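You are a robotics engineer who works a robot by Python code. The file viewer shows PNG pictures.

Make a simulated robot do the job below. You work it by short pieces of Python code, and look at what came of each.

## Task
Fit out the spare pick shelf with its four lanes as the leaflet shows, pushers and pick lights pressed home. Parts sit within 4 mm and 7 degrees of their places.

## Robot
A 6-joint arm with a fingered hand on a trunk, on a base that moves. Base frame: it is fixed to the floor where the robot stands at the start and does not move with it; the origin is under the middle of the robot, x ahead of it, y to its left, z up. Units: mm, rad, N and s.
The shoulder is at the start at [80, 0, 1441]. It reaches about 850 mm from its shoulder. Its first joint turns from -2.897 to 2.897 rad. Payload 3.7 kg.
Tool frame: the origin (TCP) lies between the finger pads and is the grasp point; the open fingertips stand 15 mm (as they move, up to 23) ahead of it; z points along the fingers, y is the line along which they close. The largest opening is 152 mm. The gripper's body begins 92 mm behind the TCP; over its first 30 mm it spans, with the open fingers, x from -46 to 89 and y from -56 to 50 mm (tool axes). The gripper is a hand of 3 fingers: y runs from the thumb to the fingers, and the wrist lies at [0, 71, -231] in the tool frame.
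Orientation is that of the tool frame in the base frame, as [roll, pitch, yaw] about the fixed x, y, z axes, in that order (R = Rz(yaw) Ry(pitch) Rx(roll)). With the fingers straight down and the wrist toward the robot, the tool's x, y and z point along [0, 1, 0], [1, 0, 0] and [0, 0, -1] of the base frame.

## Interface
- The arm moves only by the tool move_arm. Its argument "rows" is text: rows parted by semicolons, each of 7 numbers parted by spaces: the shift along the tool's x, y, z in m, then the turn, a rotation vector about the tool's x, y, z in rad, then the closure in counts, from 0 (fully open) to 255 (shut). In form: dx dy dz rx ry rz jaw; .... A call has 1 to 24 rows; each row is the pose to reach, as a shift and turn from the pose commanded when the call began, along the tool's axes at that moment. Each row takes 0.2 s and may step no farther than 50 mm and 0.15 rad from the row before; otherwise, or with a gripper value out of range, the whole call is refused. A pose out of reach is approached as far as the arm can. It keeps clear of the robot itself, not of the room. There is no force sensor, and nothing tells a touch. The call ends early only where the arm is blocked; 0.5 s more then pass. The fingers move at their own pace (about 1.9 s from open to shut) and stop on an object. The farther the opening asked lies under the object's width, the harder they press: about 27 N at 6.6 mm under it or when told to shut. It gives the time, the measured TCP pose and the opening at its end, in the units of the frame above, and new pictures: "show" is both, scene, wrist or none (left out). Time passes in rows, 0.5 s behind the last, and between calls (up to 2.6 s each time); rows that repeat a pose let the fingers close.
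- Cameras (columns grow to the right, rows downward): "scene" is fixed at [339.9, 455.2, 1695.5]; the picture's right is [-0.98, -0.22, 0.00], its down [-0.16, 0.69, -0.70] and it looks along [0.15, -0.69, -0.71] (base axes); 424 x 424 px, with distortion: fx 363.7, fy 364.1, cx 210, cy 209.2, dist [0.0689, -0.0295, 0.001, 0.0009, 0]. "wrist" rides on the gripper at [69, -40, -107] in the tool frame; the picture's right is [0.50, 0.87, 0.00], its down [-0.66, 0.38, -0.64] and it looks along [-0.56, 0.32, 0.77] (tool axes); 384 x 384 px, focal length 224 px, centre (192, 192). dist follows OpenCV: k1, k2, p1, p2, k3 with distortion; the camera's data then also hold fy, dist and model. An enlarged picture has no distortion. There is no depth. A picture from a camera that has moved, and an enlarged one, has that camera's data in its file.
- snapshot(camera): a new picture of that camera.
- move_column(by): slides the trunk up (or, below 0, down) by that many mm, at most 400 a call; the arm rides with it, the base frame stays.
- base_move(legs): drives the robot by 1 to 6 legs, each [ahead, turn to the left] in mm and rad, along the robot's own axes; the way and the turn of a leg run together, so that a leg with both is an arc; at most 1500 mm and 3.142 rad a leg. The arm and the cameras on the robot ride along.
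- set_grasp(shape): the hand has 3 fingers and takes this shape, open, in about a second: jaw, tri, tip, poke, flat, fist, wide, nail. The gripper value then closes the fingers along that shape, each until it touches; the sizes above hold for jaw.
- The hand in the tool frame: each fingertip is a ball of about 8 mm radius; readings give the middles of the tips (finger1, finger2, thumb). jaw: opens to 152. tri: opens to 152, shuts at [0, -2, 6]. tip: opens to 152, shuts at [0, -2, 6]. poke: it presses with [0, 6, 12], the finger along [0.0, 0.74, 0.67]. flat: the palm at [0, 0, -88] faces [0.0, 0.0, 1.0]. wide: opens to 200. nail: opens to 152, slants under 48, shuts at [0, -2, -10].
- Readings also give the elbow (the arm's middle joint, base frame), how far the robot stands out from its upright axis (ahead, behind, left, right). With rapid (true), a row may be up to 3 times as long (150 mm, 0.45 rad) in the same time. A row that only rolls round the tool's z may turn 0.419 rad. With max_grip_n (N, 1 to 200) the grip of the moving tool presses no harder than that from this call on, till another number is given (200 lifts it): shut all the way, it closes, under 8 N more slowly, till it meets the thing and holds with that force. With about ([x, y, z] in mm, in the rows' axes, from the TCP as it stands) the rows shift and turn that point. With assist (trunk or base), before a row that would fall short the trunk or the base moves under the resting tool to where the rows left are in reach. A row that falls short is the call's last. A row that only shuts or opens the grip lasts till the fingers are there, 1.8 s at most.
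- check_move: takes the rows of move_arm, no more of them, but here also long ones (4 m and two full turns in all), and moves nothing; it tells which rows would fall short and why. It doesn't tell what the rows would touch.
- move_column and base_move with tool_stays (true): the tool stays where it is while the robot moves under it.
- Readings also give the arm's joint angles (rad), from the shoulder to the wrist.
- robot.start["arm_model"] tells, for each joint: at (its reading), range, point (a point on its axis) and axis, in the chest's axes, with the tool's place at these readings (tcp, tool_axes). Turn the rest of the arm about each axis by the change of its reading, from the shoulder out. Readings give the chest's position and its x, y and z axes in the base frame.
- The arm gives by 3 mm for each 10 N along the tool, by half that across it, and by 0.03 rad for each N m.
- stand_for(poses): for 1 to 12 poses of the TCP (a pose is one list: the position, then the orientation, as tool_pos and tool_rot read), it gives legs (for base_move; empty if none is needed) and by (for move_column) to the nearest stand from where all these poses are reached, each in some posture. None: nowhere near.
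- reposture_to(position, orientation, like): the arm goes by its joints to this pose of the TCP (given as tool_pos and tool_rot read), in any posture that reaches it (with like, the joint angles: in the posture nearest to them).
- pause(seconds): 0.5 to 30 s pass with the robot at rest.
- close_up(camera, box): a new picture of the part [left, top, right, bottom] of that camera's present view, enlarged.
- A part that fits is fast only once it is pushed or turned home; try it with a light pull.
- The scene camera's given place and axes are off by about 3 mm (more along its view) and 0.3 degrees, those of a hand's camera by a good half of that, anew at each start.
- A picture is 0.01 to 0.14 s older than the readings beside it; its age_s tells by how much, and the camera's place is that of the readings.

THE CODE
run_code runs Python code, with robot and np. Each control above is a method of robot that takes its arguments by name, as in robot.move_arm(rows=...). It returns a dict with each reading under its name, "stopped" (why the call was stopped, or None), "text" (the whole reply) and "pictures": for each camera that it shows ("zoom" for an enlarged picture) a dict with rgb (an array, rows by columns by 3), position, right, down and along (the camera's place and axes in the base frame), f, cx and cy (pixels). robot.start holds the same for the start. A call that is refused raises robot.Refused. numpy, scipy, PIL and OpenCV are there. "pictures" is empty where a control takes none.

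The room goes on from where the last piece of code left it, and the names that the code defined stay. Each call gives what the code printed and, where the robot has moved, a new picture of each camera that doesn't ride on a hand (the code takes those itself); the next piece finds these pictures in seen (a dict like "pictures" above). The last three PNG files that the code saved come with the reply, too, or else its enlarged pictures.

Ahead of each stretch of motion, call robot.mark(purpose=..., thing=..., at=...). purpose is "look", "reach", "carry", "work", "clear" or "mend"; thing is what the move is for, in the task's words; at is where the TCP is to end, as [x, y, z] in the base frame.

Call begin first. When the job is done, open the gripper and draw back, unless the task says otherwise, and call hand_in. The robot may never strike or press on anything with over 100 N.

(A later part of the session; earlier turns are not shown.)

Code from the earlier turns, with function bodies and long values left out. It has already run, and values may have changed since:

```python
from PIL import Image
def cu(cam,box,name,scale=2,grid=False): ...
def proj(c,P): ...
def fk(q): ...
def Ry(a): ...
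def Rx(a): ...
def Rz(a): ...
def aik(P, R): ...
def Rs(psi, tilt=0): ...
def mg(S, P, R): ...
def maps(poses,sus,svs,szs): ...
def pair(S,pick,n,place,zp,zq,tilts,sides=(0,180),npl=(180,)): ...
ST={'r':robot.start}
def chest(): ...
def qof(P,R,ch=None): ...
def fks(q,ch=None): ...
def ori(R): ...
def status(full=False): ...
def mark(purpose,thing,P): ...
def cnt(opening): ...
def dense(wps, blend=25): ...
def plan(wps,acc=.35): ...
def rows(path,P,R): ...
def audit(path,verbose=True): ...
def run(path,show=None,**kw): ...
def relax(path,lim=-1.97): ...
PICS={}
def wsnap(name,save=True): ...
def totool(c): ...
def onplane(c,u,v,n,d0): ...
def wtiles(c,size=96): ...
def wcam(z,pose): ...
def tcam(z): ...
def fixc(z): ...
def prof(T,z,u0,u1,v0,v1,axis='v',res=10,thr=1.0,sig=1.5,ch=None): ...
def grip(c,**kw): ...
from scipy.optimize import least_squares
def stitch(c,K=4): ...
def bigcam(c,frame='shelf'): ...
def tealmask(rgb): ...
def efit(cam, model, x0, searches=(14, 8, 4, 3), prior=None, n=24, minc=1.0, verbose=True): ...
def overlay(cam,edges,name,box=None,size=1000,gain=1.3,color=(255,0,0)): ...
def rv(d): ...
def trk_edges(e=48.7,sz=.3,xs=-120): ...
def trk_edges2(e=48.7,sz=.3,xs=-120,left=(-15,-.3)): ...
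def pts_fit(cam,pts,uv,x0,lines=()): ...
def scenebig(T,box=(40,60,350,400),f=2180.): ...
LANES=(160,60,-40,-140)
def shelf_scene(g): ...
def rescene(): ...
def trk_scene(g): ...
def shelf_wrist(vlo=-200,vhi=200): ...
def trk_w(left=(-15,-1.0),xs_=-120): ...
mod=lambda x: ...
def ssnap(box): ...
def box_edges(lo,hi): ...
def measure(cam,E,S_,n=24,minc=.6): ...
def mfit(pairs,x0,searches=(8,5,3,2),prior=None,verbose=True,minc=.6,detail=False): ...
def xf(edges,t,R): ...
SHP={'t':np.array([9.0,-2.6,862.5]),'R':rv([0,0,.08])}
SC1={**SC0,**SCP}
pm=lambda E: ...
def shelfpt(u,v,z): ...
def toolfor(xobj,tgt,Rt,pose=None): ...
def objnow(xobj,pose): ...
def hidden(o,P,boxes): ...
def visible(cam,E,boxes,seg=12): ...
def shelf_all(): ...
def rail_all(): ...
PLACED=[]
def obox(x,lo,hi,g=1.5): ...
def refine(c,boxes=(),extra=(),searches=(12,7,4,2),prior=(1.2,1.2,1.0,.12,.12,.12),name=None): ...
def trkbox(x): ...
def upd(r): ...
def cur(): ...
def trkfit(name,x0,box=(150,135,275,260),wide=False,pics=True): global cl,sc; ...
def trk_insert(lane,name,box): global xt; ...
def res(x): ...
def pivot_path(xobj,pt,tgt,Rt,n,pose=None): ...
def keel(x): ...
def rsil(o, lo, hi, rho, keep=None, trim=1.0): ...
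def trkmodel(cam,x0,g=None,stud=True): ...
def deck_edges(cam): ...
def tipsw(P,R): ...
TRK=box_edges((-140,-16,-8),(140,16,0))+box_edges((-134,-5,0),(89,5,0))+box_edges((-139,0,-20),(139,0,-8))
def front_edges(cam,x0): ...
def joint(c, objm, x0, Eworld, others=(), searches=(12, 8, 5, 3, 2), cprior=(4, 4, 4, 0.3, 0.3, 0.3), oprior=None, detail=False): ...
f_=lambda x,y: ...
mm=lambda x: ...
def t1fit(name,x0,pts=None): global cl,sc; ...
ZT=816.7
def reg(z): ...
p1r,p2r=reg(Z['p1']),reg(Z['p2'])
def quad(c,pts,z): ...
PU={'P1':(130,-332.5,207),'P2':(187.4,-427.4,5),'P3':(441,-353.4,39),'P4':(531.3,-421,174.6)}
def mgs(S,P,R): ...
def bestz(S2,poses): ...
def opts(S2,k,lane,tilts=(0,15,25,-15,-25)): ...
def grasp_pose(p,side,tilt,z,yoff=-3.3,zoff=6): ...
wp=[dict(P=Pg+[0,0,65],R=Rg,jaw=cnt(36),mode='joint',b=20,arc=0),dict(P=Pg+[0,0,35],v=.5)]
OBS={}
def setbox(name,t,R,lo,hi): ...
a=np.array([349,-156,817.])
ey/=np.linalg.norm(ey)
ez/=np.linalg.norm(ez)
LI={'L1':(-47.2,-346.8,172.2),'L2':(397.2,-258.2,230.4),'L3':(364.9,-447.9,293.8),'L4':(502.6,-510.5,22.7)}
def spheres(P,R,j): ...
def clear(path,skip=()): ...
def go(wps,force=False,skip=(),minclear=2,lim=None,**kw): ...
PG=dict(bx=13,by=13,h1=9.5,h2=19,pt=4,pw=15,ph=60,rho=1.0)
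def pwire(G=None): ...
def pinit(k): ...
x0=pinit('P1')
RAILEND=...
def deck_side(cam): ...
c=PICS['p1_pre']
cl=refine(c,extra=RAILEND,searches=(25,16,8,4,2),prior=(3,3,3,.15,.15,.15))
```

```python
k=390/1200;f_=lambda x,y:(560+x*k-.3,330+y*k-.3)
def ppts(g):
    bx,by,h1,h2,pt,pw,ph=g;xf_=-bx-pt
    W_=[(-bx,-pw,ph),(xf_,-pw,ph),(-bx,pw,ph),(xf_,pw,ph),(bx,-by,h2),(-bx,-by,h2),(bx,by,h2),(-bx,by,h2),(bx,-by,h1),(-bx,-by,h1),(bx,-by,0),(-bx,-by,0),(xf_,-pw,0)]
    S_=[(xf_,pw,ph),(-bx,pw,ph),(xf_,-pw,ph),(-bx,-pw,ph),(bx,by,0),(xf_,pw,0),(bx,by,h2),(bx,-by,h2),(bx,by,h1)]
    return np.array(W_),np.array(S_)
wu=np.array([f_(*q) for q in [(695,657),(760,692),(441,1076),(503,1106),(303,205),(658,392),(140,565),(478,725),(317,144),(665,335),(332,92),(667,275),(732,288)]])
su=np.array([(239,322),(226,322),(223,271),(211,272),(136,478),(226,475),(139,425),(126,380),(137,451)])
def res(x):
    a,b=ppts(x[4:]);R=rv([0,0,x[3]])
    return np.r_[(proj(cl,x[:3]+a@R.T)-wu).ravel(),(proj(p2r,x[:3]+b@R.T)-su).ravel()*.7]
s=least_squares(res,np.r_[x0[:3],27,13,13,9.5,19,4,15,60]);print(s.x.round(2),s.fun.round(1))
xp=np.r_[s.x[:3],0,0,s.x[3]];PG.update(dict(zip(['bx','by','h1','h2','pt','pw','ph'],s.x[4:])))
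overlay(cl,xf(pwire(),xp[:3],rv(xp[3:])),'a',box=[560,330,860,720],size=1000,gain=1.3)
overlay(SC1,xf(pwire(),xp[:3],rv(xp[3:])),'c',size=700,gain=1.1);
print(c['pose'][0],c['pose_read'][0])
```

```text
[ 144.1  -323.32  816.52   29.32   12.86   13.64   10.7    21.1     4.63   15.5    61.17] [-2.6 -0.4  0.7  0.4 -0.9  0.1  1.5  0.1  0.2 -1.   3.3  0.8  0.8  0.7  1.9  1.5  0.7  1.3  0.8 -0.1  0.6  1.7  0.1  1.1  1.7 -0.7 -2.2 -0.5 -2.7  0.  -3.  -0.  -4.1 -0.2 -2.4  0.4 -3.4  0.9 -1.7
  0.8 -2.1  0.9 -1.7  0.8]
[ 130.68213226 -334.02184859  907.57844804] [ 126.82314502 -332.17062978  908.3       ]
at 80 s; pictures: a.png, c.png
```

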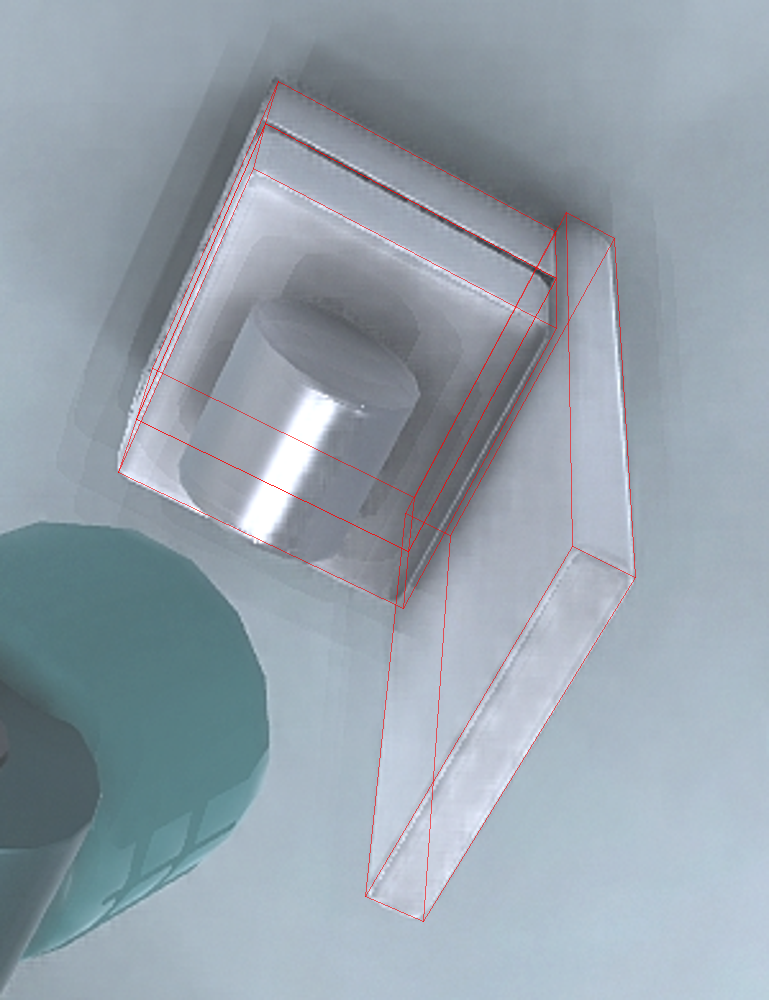

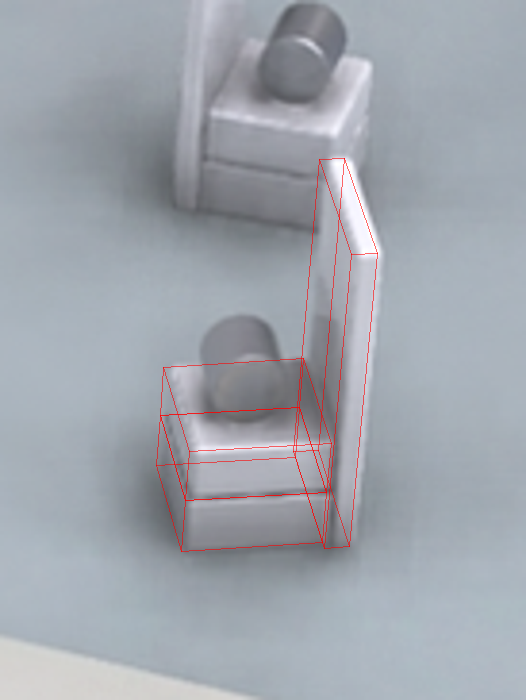

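```python
PG=dict(bx=13,by=14,h1=10.7,h2=21.5,pt=5,pw=16,ph=62,rho=1.2)
ST['pose']=c['pose']
def pgrasp(xp,side,tilt,depth=10.5,yoff=-4.5):
    R=Rs(xp[5]+180+side,tilt);pl=xp[:3]+rv(xp[3:])@[-15.5,0,62-depth];return pl-R@[0,yoff,6],R
Pg,Rg=pgrasp(xp,0,0);print(Pg)
mark('reach','pusher',Pg)
go([dict(P=Pg+[0,0,20],R=Rg,v=.4,b=8),dict(P=Pg,v=.3)],skip=('P1','P1b'))
grip(255,max_grip_n=25)
c=wsnap('p1_grip',False);stitch(c);Image.fromarray(c['big'][350:1000,450:1100]).resize((1000,1000)).save('a.png')
cu('scene',[230,105,270,145],'b',2);
```

```text
[ 126.6658917  -333.11351152  874.01833583]
rows 4 min margin 0.48 at 0 elbow min 0.89 max dq 0.05 zmin 874 end q [-0.66  0.65  0.    0.89  0.7  -1.45  1.66]
clearance [('table', (42, 3, 0)), ('P2b', (60, 3, 0)), ('P2', (63, 3, 2)), ('shelf', (86, 3, 5))]
t 80.9 stopped None | P [ 122.9 -331.6  875.3] psi 208.94 rx -0.15 tilt -0.69 | open 35.8 q [-0.656, 0.623, 0.0, 0.944, 0.689, -1.464, 1.674]
   S [-236.   25. 1399.] h -90.2 tips [[22.8, 12.8, 6.2], [-23.3, 13.2, 6.9], [0.1, -26.5, 6.1]]
t 82.8 stopped None | P [ 122.8 -331.3  875. ] psi 209.05 rx -0.15 tilt -0.69 | open 7.4 q [-0.656, 0.623, 0.0, 0.944, 0.689, -1.464, 1.674]
   S [-236.   25. 1399.] h -90.2 tips [[6.3, 3.8, 4.3], [-6.9, 3.7, 3.5], [0.1, -10.6, 6.2]]
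at 83 s; pictures: scene, a.png, b.png
```

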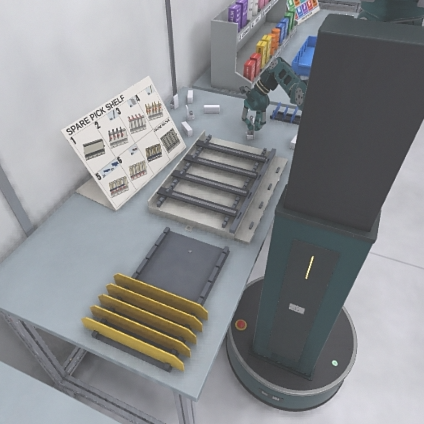

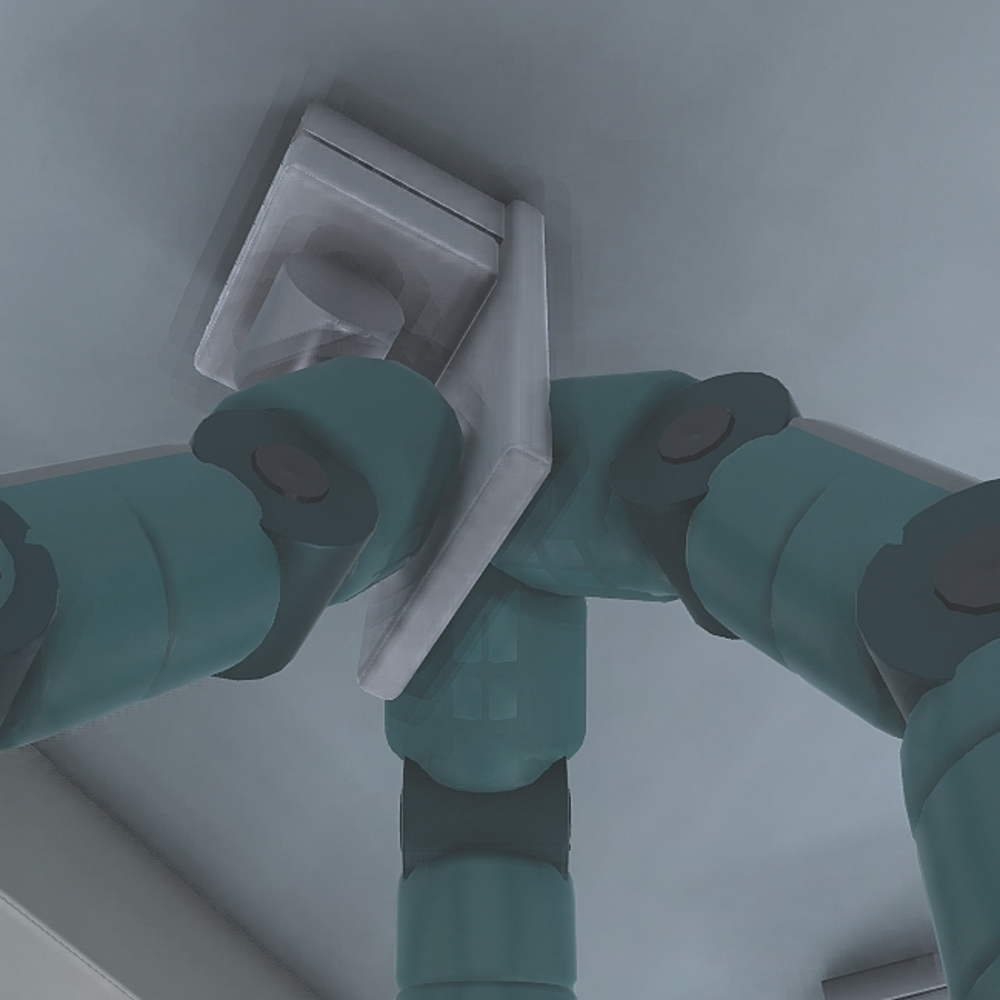

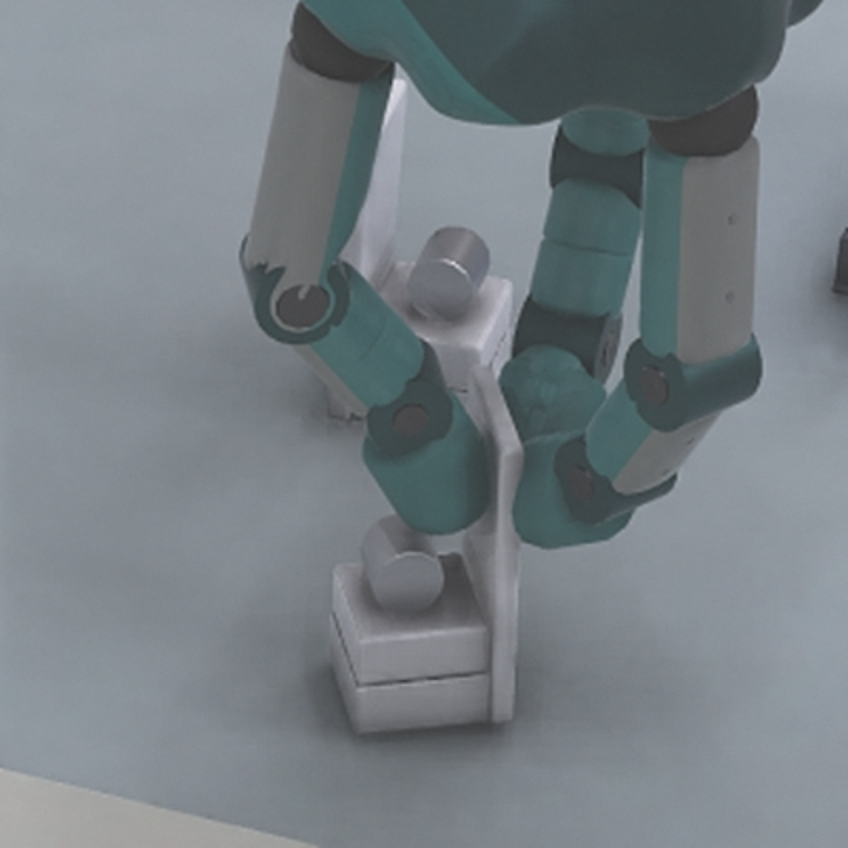

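```python
for k in ('P1','P1b'):OBS.pop(k)
P,R=cur()
mark('carry','pusher',(242,-142,928))
go([dict(P=P+[0,0,72],R=R,v=.7,b=30),dict(P=(232,-160,952),R=Rs(180),b=14),dict(P=(239,-141,946),v=.4)])
c=wsnap('p1_hover',False);stitch(c);Image.fromarray(c['big']).resize((1200,1200)).save('a.png')
cu('scene',[185,105,245,165],'b',2);
```

```text
rows 10 min margin 0.23 at 9 elbow min 0.99 max dq 0.19 zmin 883 end q [-1.18  0.46  0.    1.51  0.26 -1.31  2.77]
clearance [('table', (51, 0, 5)), ('trk-140', (60, 9, 0)), ('wall', (74, 9, 10)), ('P2', (74, 0, 2))]
t 85.3 stopped None | P [ 238.8 -141.2  946.8] psi 179.95 rx 0.09 tilt 0.11 | open 8.0 q [-1.18, 0.459, 0.0, 1.508, 0.258, -1.316, 2.768]
   S [-236.   25. 1399.] h -90.2 tips [[6.3, 3.8, 4.3], [-6.9, 3.7, 3.5], [0.1, -10.6, 6.2]]
at 85 s; pictures: scene, a.png, b.png
```

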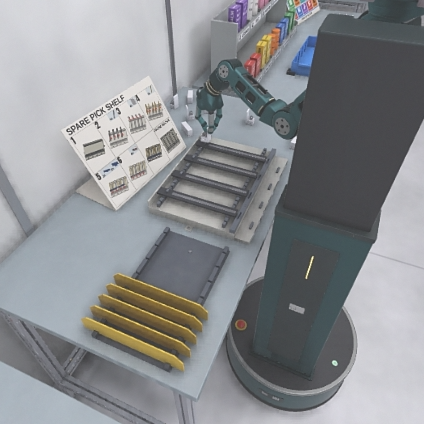

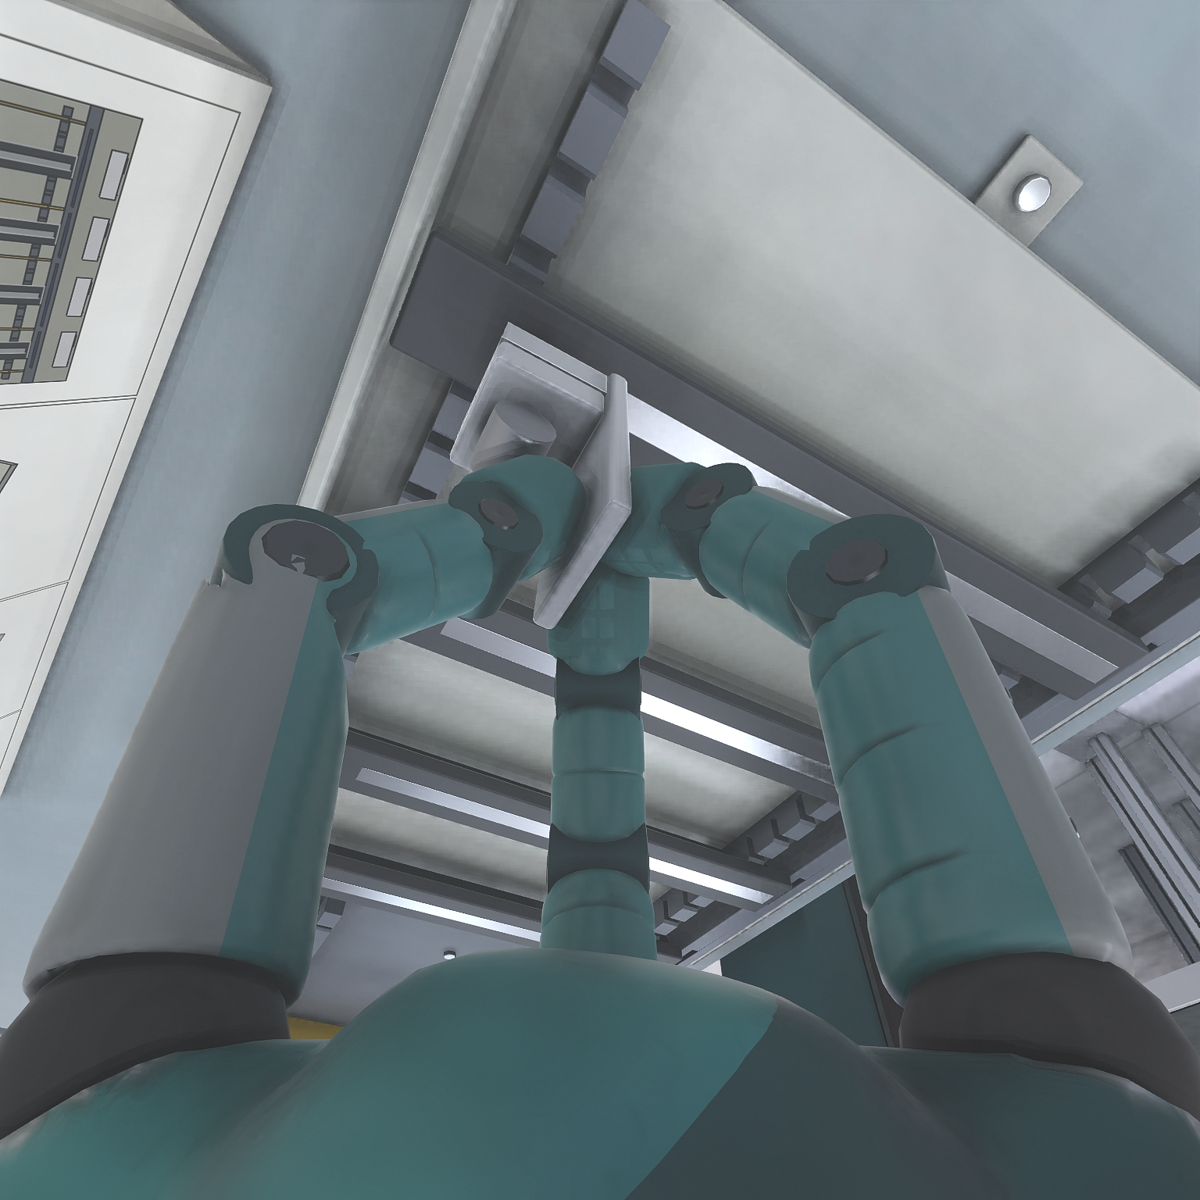

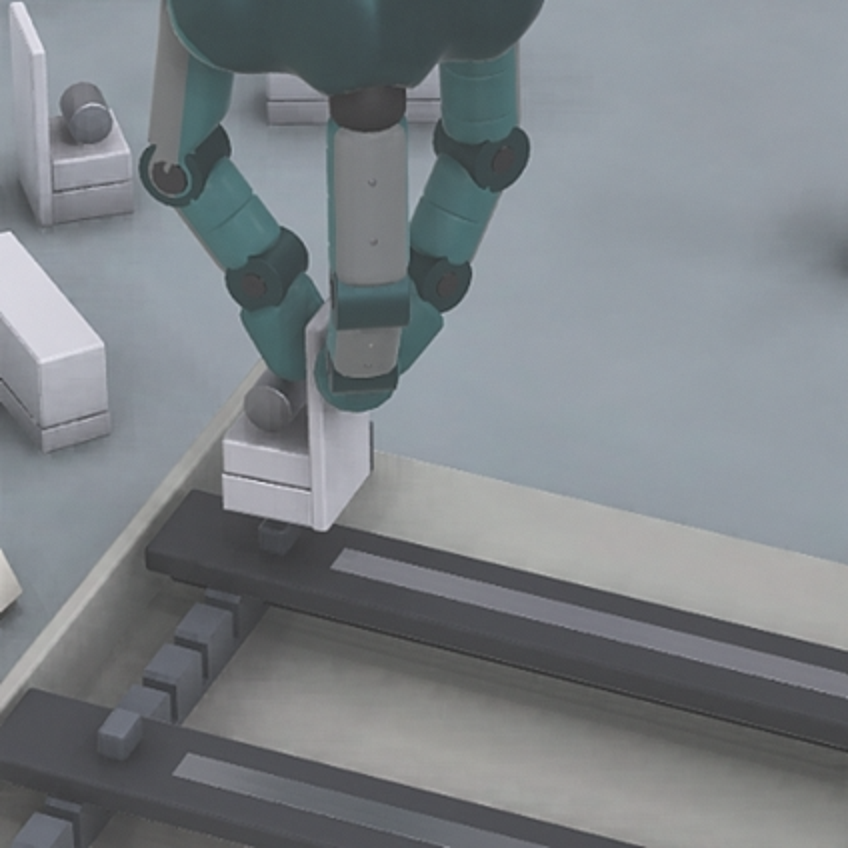

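```python
def solid(cam,x0,partsf,boxes=(),seg=4,drop=lambda i,k:False):
    # partsf(x)->[(lo,hi,rho)]; returns model(x): outline edges in the world that the camera sees
    t,R=np.array(x0[:3]),rv(x0[3:6]);o=R.T@(cam['position']-t);parts=partsf(x0);items=[]
    for i,(lo,hi,rho) in enumerate(parts):
        E,K=rsil(o,lo,hi,rho,trim=.6)
        oth=[(t,R,np.array(l)-.3,np.array(h)+.3) for j,(l,h,_) in enumerate(parts) if j!=i]+list(boxes)
        for (a,b),k in zip(E,K):
            if drop(i,k):continue
            n=max(1,int(np.linalg.norm(b-a)/seg));s=np.linspace(0,1,n+1);P=t+(a+s[:,None]*(b-a))@R.T
            ok=~hidden(cam['position'],P,oth)
            items+=[(i,k,s[j],s[j+1]) for j in range(n) if ok[j] and ok[j+1]]
    def m(x):
        t,R=np.array(x[:3]),rv(x[3:6]);o=R.T@(cam['position']-t);parts=partsf(x);cache={};E=[]
        for i,k,s0,s1 in items:
            if (i,k) not in cache: cache[i,k]=rsil(o,*parts[i],[k],.6)[0][0]
            a,b=cache[i,k];E.append((t+R@(a+s0*(b-a)),t+R@(a+s1*(b-a))))
        return E
    return m
def pparts(x,G=None):
    G=G or PG
    return [((-G['bx'],-G['by'],0),(G['bx'],G['by'],G['h1']),0.001),((-G['bx'],-G['by'],G['h1']),(G['bx'],G['by'],G['h2']),G['rho']),((-G['bx']-G['pt'],-G['pw'],0),(-G['bx'],G['pw'],G['ph']),G['rho'])]
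def pdrop(i,k): return (i==0 and k[0]!=2 and k[2]>0) or (i==1 and k[0]!=2 and k[2]<0)
def pboxes(x,g=1.): return [obox(x,(-13,-14,0),(13,14,36),g),obox(x,(-18,-16,0),(-13,16,62),g)]
def coilbox(x): return [obox(x,(-7,-8,21),(7,8,36),.5)]
TRKX={160:np.array([157.0,157.6,870.8,0,0,.08]),60:np.array([156.3,57.5,870.8,0,0,.08]),-40:np.array([156.3,-42.5,870.8,0,0,.08]),-140:np.array([155.85,-141.9,870.7,0,0,0])}
def trkbox(x): return obox(x,(-140,-16,-14),(140,16,0),1)
PLACED[:]=[trkbox(x) for x in TRKX.values()]
def trk_vis(cam,x0,boxes):
    # track outline and strip pieces that are seen, as a function of the track's pose
    E=trkmodel(cam,x0)(x0);E=visible(cam,E,boxes,seg=8);t,R=x0[:3],rv(x0[3:6]);L=xf(E,-R.T@t,R.T)
    return lambda x:xf(L,x[:3],rv(x[3:6]))
c=PICS['p1_hover'];P,R=cur();x0=np.r_[P+[23,0,-57.5],0,0,0]
cl=refine(c,pboxes(x0,4),extra=deck_edges(bigcam(c)),searches=(25,16,8,4,2),prior=(3,3,3,.2,.2,.2));ST['pose']=c['pose']
sc=ssnap((170,105,240,175))
P,R=cur();print(P,ori(R));x0=np.r_[P+[19,-1,-57.5],0,0,0]
overlay(cl,cl['E']+xf(pwire(),x0[:3],rv(x0[3:]))+xf(TRK,TRKX[-140][:3],rv(TRKX[-140][3:])),'a',box=[400,0,1536,1000],size=1300,gain=1.3)
overlay(sc,xf(pwire(),x0[:3],rv(x0[3:]))+xf(TRK,TRKX[-140][:3],rv(TRKX[-140][3:])),'b',box=[120,100,320,300],size=800,gain=1.3);
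```

```text
fit [-2.11  1.5   0.75 -0.02 -0.14 -0.06] sd [0.05 0.03 0.11 0.02 0.03 0.01] n [221] mad [0.08]
[ 240.93631971 -142.67963018  946.04205923] psi 180.01 rx -0.05 tilt 0.14
at 85 s; pictures: a.png, b.png
```

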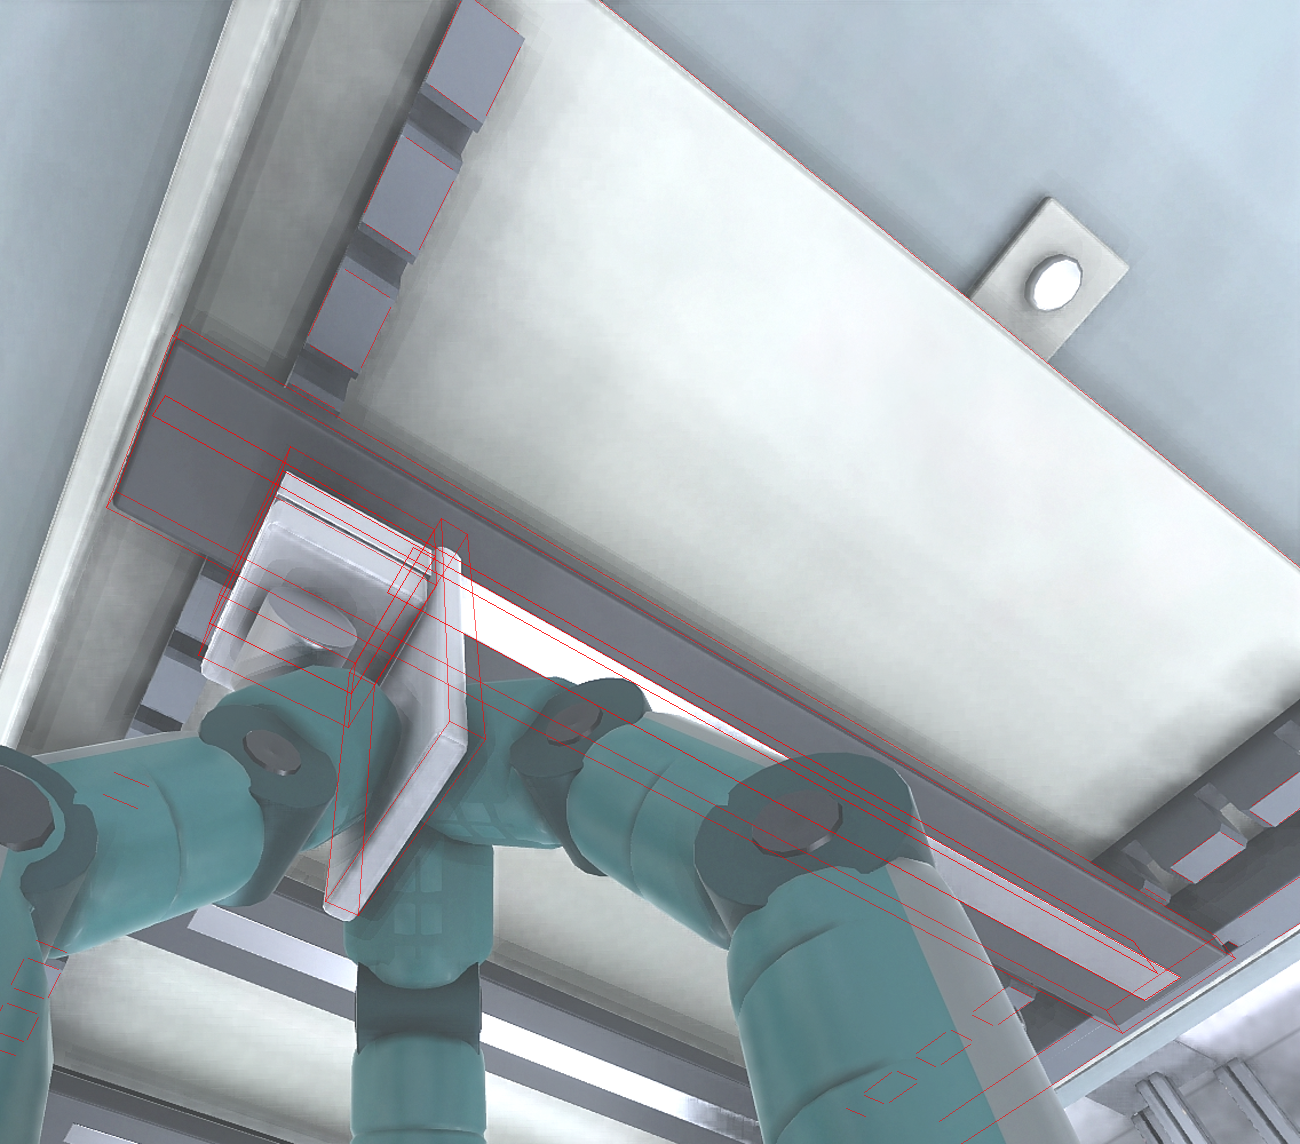

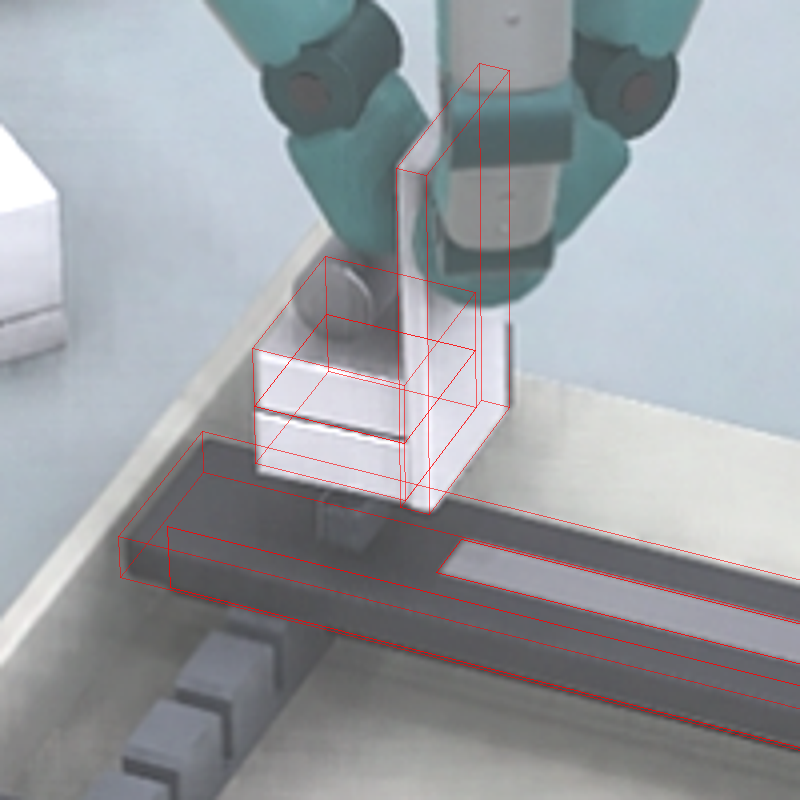

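```python
k=1136/1300;f_=lambda x,y:(400+x*k,y*k)
x1=pts_fit(cl,[(13,-14,0),(-13,-16,62),(-18,-16,62),(-13,16,62),(-18,16,62),(13,-14,21.5),(13,14,21.5),(-18,-16,0)],[f_(*q) for q in [(287,471),(447,733),(470,746),(322,908),(348,924),(270,523),(199,668),(462,555)]],x0)
gn=['bx','by','h1','h2','pt','pw','ph','rho'];gv=[PG[n] for n in gn]
pf=lambda x:pparts(x,dict(zip(gn,x[6:14])))
cpre=bigcam(PICS['p1_pre'])
X0=np.r_[x1,gv]
mA=solid(cl,X0,pf,coilbox(x1),drop=pdrop);mB=solid(sc,X0,pf,coilbox(x1),drop=pdrop)
xp=np.array([144.1,-323.32,816.5,0,0,29.3]);mC=solid(cpre,np.r_[xp,gv],pf,coilbox(xp),drop=pdrop)
X=mfit([(cl,lambda x:mA(x[:14])),(sc,lambda x:mB(x[:14])),(cpre,lambda x:mC(np.r_[x[14:17],0,0,x[17],x[6:14]]))],np.r_[X0,xp[:3],29.3],searches=(8,5,3,2),prior=[9]*6+[.5,.5,1,1,.5,.5,1,.5]+[9,9,1,9],minc=1.)
print(dict(zip(gn,X[6:14].round(2))))
overlay(cl,mA(X[:14]),'a',size=1100,gain=1.2);overlay(sc,mB(X[:14]),'b',size=700,gain=1.2);overlay(cpre,mC(np.r_[X[14:17],0,0,X[17],X[6:14]]),'c',size=800);
```

```text
pnp [ 258.48 -138.96  885.82    1.31    0.68   -0.1 ] 6.3
fit [ 258.51 -140.59  889.65    1.28    2.08    1.46   13.11   13.93   10.7    21.97    4.99   15.97   61.68    1.64  144.21 -322.94  816.23   28.83] sd [0.04 0.08 0.13 0.2  0.1  0.13 0.03 0.09 0.7  0.38 0.08 0.1  0.24 0.19 0.11 0.11 0.36 0.14] n [63, 58, 90] mad [0.11, 0.22, 0.17]
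{'bx': np.float64(13.11), 'by': np.float64(13.93), 'h1': np.float64(10.7), 'h2': np.float64(21.97), 'pt': np.float64(4.99), 'pw': np.float64(15.97), 'ph': np.float64(61.68), 'rho': np.float64(1.64)}
at 85 s; pictures: a.png, b.png, c.png
```

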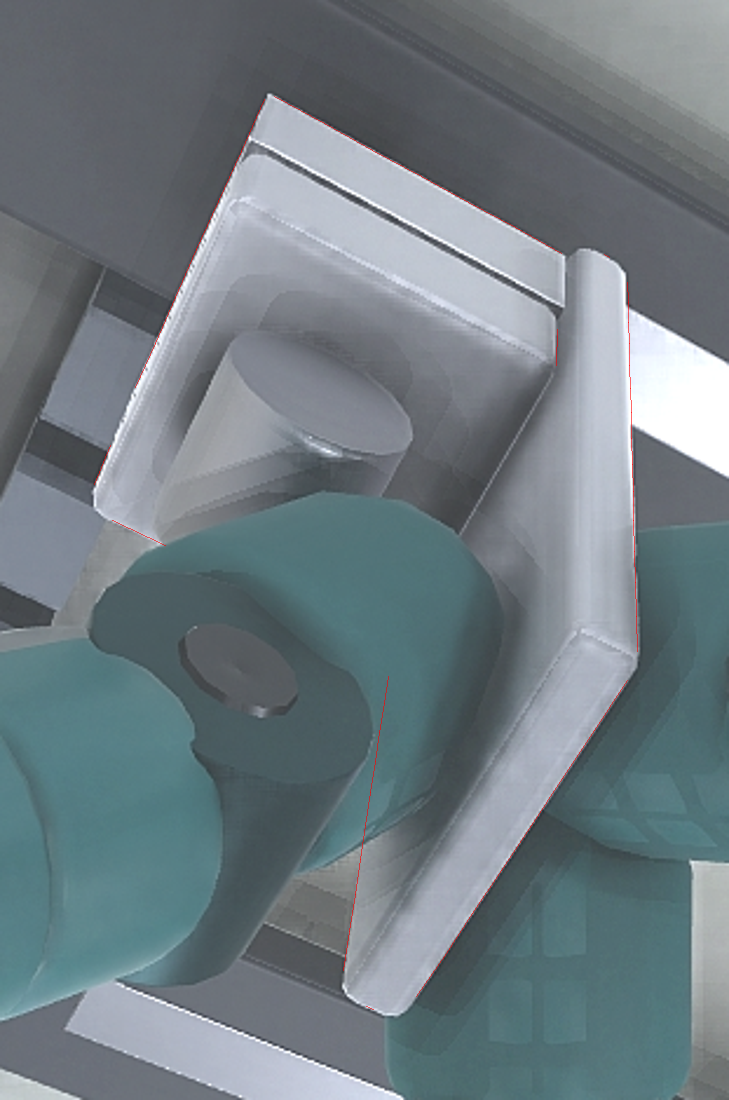

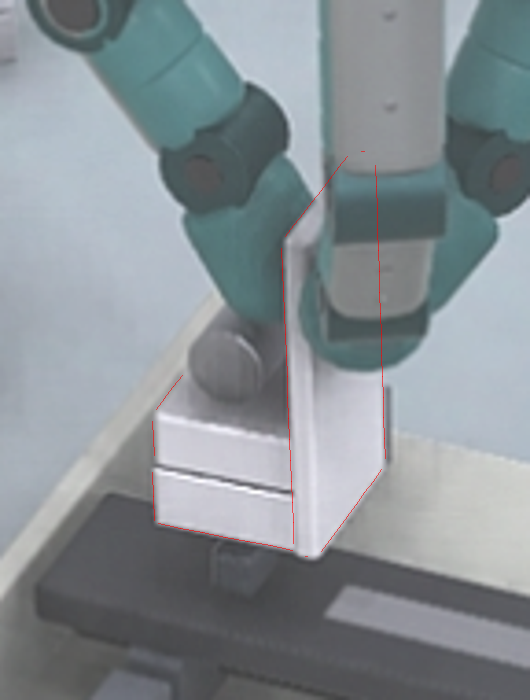

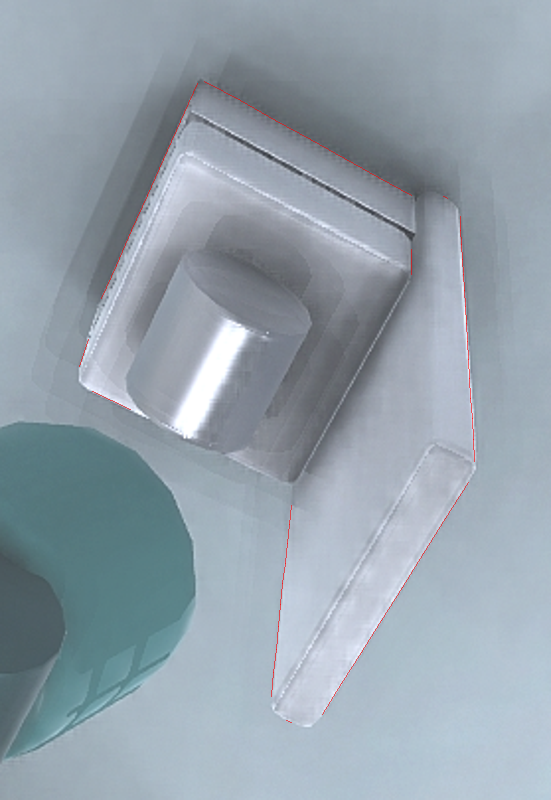

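```python
PG=dict(bx=13.05,by=14,h1=10.7,h2=22,pt=5,pw=16,ph=61.8,rho=1.65)
xp=X[:6].copy()
def trkrefit(cl,sc,lane,boxes,pr=(1,1,.3,.3,.05,.15)):
    x0=TRKX[lane];pairs=[(cl,trk_vis(cl,x0,boxes))]
    if sc is not None:pairs.append((sc,trk_vis(sc,x0,boxes)))
    x=mfit(pairs,x0,searches=(6,4,2),prior=np.array(pr)*2);return x
def studof(x): return x[:3]+rv(x[3:])@[105.85,0,0]
xk=trkrefit(cl,sc,-140,pboxes(xp,2));print(studof(xk))
def pfit(name,x0,lane,box,useS=True,searches=(14,9,5,3,2),pics=True):
    global cl,sc,xk
    c=wsnap(name,False);stitch(c);pr=c['pose'];c['pose_read']=pr
    cl=refine(c,pboxes(x0,4),extra=deck_edges(bigcam(c)),searches=(25,16,8,4,2),prior=(3,3,3,.2,.2,.2));ST['pose']=c['pose']
    x0=objnow(x0,pr);sc=ssnap(box) if useS else None
    x=mfit([(cl,solid(cl,x0,pparts,coilbox(x0),drop=pdrop))],x0,searches=searches[:2],prior=[3,3,1,3,3,3],minc=1.,verbose=False)
    ms=[(cm,solid(cm,x,pparts,coilbox(x),drop=pdrop)) for cm in (cl,sc) if cm is not None]
    x=mfit(ms,x,searches=searches[2:],prior=[9,9,3,9,9,9],minc=1.)
    xk=trkrefit(cl,sc,lane,pboxes(x,2));print('pusher - stud',(x[:3]-studof(xk)).round(2),x[3:].round(2))
    if pics:
        q=proj(cl,x[:3]+[-5,0,15])[0].astype(int)
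        overlay(cl,ms[0][1](x)+trk_vis(cl,xk,pboxes(x,2))(xk),'a',box=[q[0]-260,q[1]-260,q[0]+260,q[1]+320],size=900,gain=1.2)
        if useS: overlay(sc,ms[1][1](x),'b',size=700,gain=1.3)
    return x
pose0=cur()
P,R=toolfor(xp,studof(xk)+[0,0,11.5],rv([0,0,xk[5]]));print(P,ori(R))
go([dict(P=P,R=R,v=.15)],skip=('trk-140',))
xp=pfit('p1_low',objnow(xp,pose0)+0,-140,(170,105,240,175))
```

```text
fit [ 155.85 -141.97  870.74   -0.28   -0.      0.05] sd [0.04 0.03 0.05 0.21 0.04 0.02] n [100, 95] mad [0.18, 0.14]
[ 261.70486819 -141.87564669  870.74040908]
[ 242.05714494 -142.25591384  937.9861564 ] psi 178.62 rx 2.05 tilt -1.12
rows 3 min margin 0.22 at 2 elbow min 1.50 max dq 0.03 zmin 938 end q [-1.19  0.43  0.    1.51  0.24 -1.25  2.78]
clearance [('wall', (66, 2, 10)), ('shelf', (76, 2, 5)), ('trk-40', (86, 2, 5)), ('table', (106, 2, 5))]
t 86.4 stopped None | P [ 240.  -141.7  938.5] psi 178.63 rx 2.27 tilt -1.43 | open 8.4 q [-1.192, 0.419, 0.0, 1.532, 0.232, -1.25, 2.782]
   S [-236.   25. 1399.] h -90.2 tips [[6.3, 3.8, 4.3], [-6.9, 3.7, 3.5], [0.1, -10.6, 6.2]]
fit [-1.21  0.3   0.24 -0.15 -0.05  0.03] sd [0.04 0.03 0.08 0.02 0.02 0.01] n [218] mad [0.06]
fit [ 261.18 -141.55  882.74   -0.06   -0.39    0.33] sd [0.06 0.05 0.1  0.13 0.08 0.14] n [50, 59] mad [0.16, 0.3]
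fit [ 155.83 -141.99  870.74   -0.05   -0.02    0.04] sd [0.04 0.03 0.05 0.22 0.04 0.02] n [95, 87] mad [0.18, 0.14]
pusher - stud [-0.5   0.37 11.96] [-0.06 -0.39  0.33]
at 86 s; pictures: scene, a.png, b.png
```

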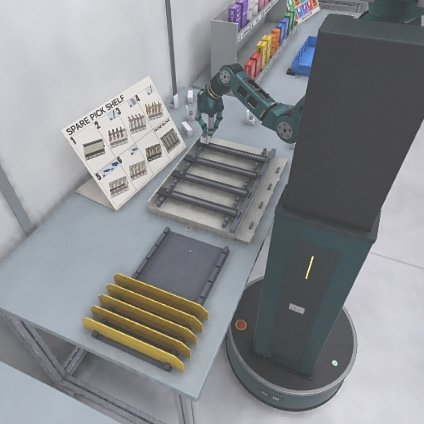

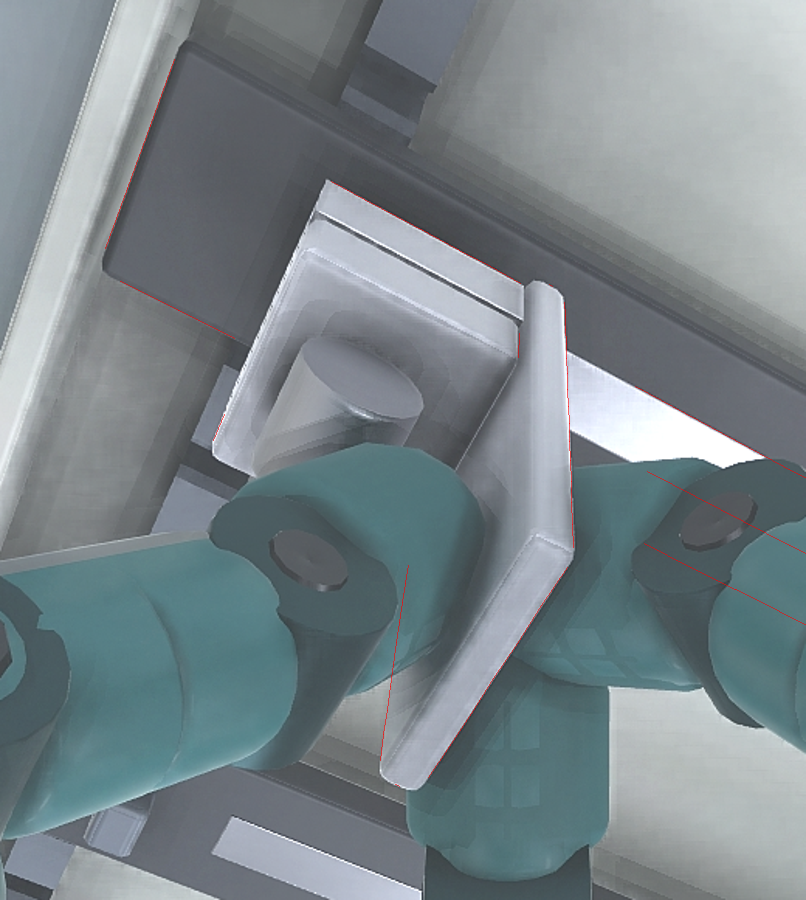

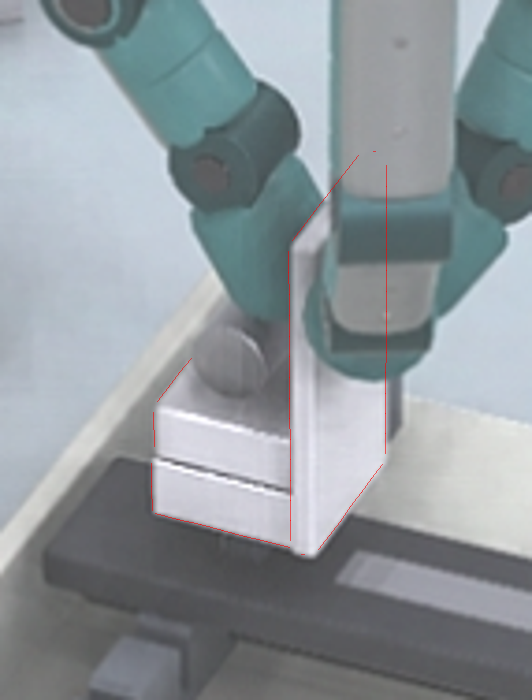

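```python
pose0=cur()
P1,R=toolfor(xp,studof(xk)+[0,0,10],rv([0,0,xk[5]]));P2=P1-[0,0,11]
mark('work','pusher',P2)
run([(P1,R,255)]+[(P1+(P2-P1)*s,R,255) for s in (.25,.55,.85,1)]);status();print('aim',P2)
xp=pfit('p1_in',objnow(xp,pose0)+0,-140,(170,105,240,175));print(cur()[0])
```

```text
t 87.9 stopped None | P [ 241.6 -140.9  925.9] psi 178.32 rx 2.04 tilt -1.03 | open 9.1 q [-1.192, 0.421, 0.0, 1.484, 0.236, -1.208, 2.779]
   S [-237.   26. 1399.] h -90.2 tips [[6.2, 3.4, 4.5], [-6.9, 3.7, 3.5], [0.1, -11.1, 4.2]]
aim [ 242.11571935 -142.28805729  925.42681132]
fit [-1.45  1.43 -0.29  0.   -0.05  0.03] sd [0.04 0.04 0.09 0.02 0.03 0.01] n [202] mad [0.08]
fit [ 262.68 -141.88  870.99   -0.14    0.1     0.58] sd [0.07 0.05 0.1  0.13 0.1  0.16] n [50, 63] mad [0.26, 0.33]
fit [ 156.8  -141.96  870.73    0.     -0.01    0.07] sd [0.04 0.03 0.05 0.22 0.03 0.02] n [86, 87] mad [0.19, 0.15]
pusher - stud [ 0.03 -0.05  0.25] [-0.14  0.1   0.58]
[ 243.06258967 -142.28183788  926.19128316]
at 88 s; pictures: scene, a.png, b.png
```

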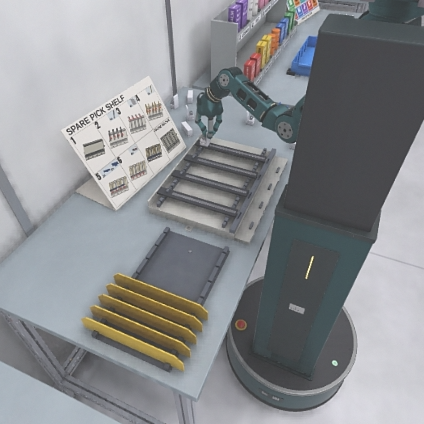

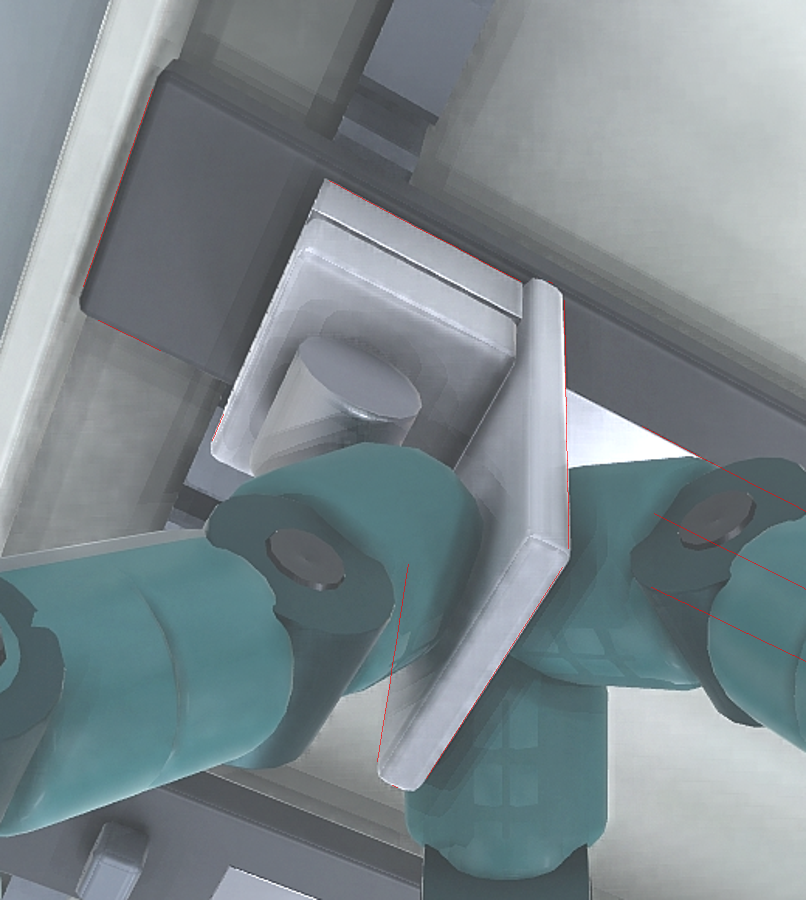

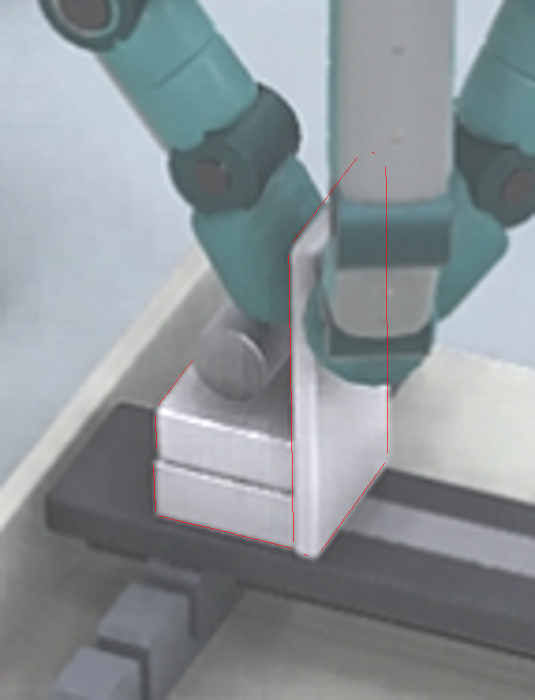

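```python
P,R=cur();seat=P.copy();pose0=cur()
run([(P-[0,0,d],R,255) for d in (2,4,5.5,5.5)]);status()
P,R=cur()
run([(P+[0,0,d],R,255) for d in (3,6.5,9.5)]);status()
def trkpitch(cl,sc,lane,boxes):
    x0=TRKX[lane].copy();base=lambda y:np.r_[y[0],x0[1]+y[2],x0[2]+y[1]*115/235,0,-np.degrees(y[1]/235),x0[5]]
    ms=[(cm,trk_vis(cm,x0,boxes)) for cm in (cl,sc) if cm is not None]
    y=mfit([(cm,lambda y,m=m:m(base(y))) for cm,m in ms],[x0[0],1.5,0],searches=(14,8,4,2),prior=[3,20,.5]);print('rear lifted by %.2f'%y[1]);return base(y)
TRKX[-140]=xk.copy()
x0=xp.copy();x0[2]+=3
c=wsnap('p1_pull',False);stitch(c);cl=refine(c,pboxes(x0,4),extra=deck_edges(bigcam(c)),searches=(25,16,8,4,2),prior=(3,3,3,.2,.2,.2));ST['pose']=c['pose'];sc=ssnap((170,105,240,175))
x0=objnow(xp,pose0);ms=[(cm,solid(cm,x0,pparts,coilbox(x0),drop=pdrop)) for cm in (cl,sc)];x=mfit(ms,x0,searches=(9,5,3,2),prior=[9,9,3,9,9,9],minc=1.)
xq=trkpitch(cl,sc,-140,pboxes(x,2));print(x[:3]-studof(xq),cur()[0]-seat)
overlay(sc,ms[1][1](x)+trk_vis(sc,xq,pboxes(x,2))(xq),'b',box=[120,100,320,300],size=800,gain=1.4);
```

```text
t 89.2 stopped None | P [ 242.  -141.4  925.8] psi 178.22 rx 2.27 tilt -1.15 | open 10.6 q [-1.192, 0.421, 0.0, 1.478, 0.234, -1.199, 2.777]
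   S [-238.   26. 1399.] h -90.2 tips [[6.8, 4.6, 4.3], [-6.9, 3.7, 3.5], [0.1, -11.1, 4.2]]
t 90.3 stopped None | P [ 240.5 -141.8  929.4] psi 178.33 rx 1.98 tilt -1.20 | open 10.5 q [-1.192, 0.422, 0.0, 1.496, 0.232, -1.22, 2.782]
   S [-236.   25. 1398.] h -90.2 tips [[6.8, 4.6, 4.3], [-6.9, 3.7, 3.5], [0.1, -11.1, 4.2]]
fit [-2.43  0.47  0.23 -0.19 -0.04  0.04] sd [0.03 0.03 0.08 0.02 0.02 0.01] n [209] mad [0.08]
fit [ 262.97 -141.77  874.42   -0.02   -0.64    0.45] sd [0.06 0.05 0.1  0.12 0.08 0.12] n [47, 59] mad [0.16, 0.26]
fit [157.07   3.56  -0.18] sd [0.04 0.09 0.03] n [84, 90] mad [0.24, 0.12]
rear lifted by 3.56
[0.06113407 0.23978137 0.35069042] [-0.17382617  0.0316621   2.97804194]
at 90 s; pictures: scene, b.png
```

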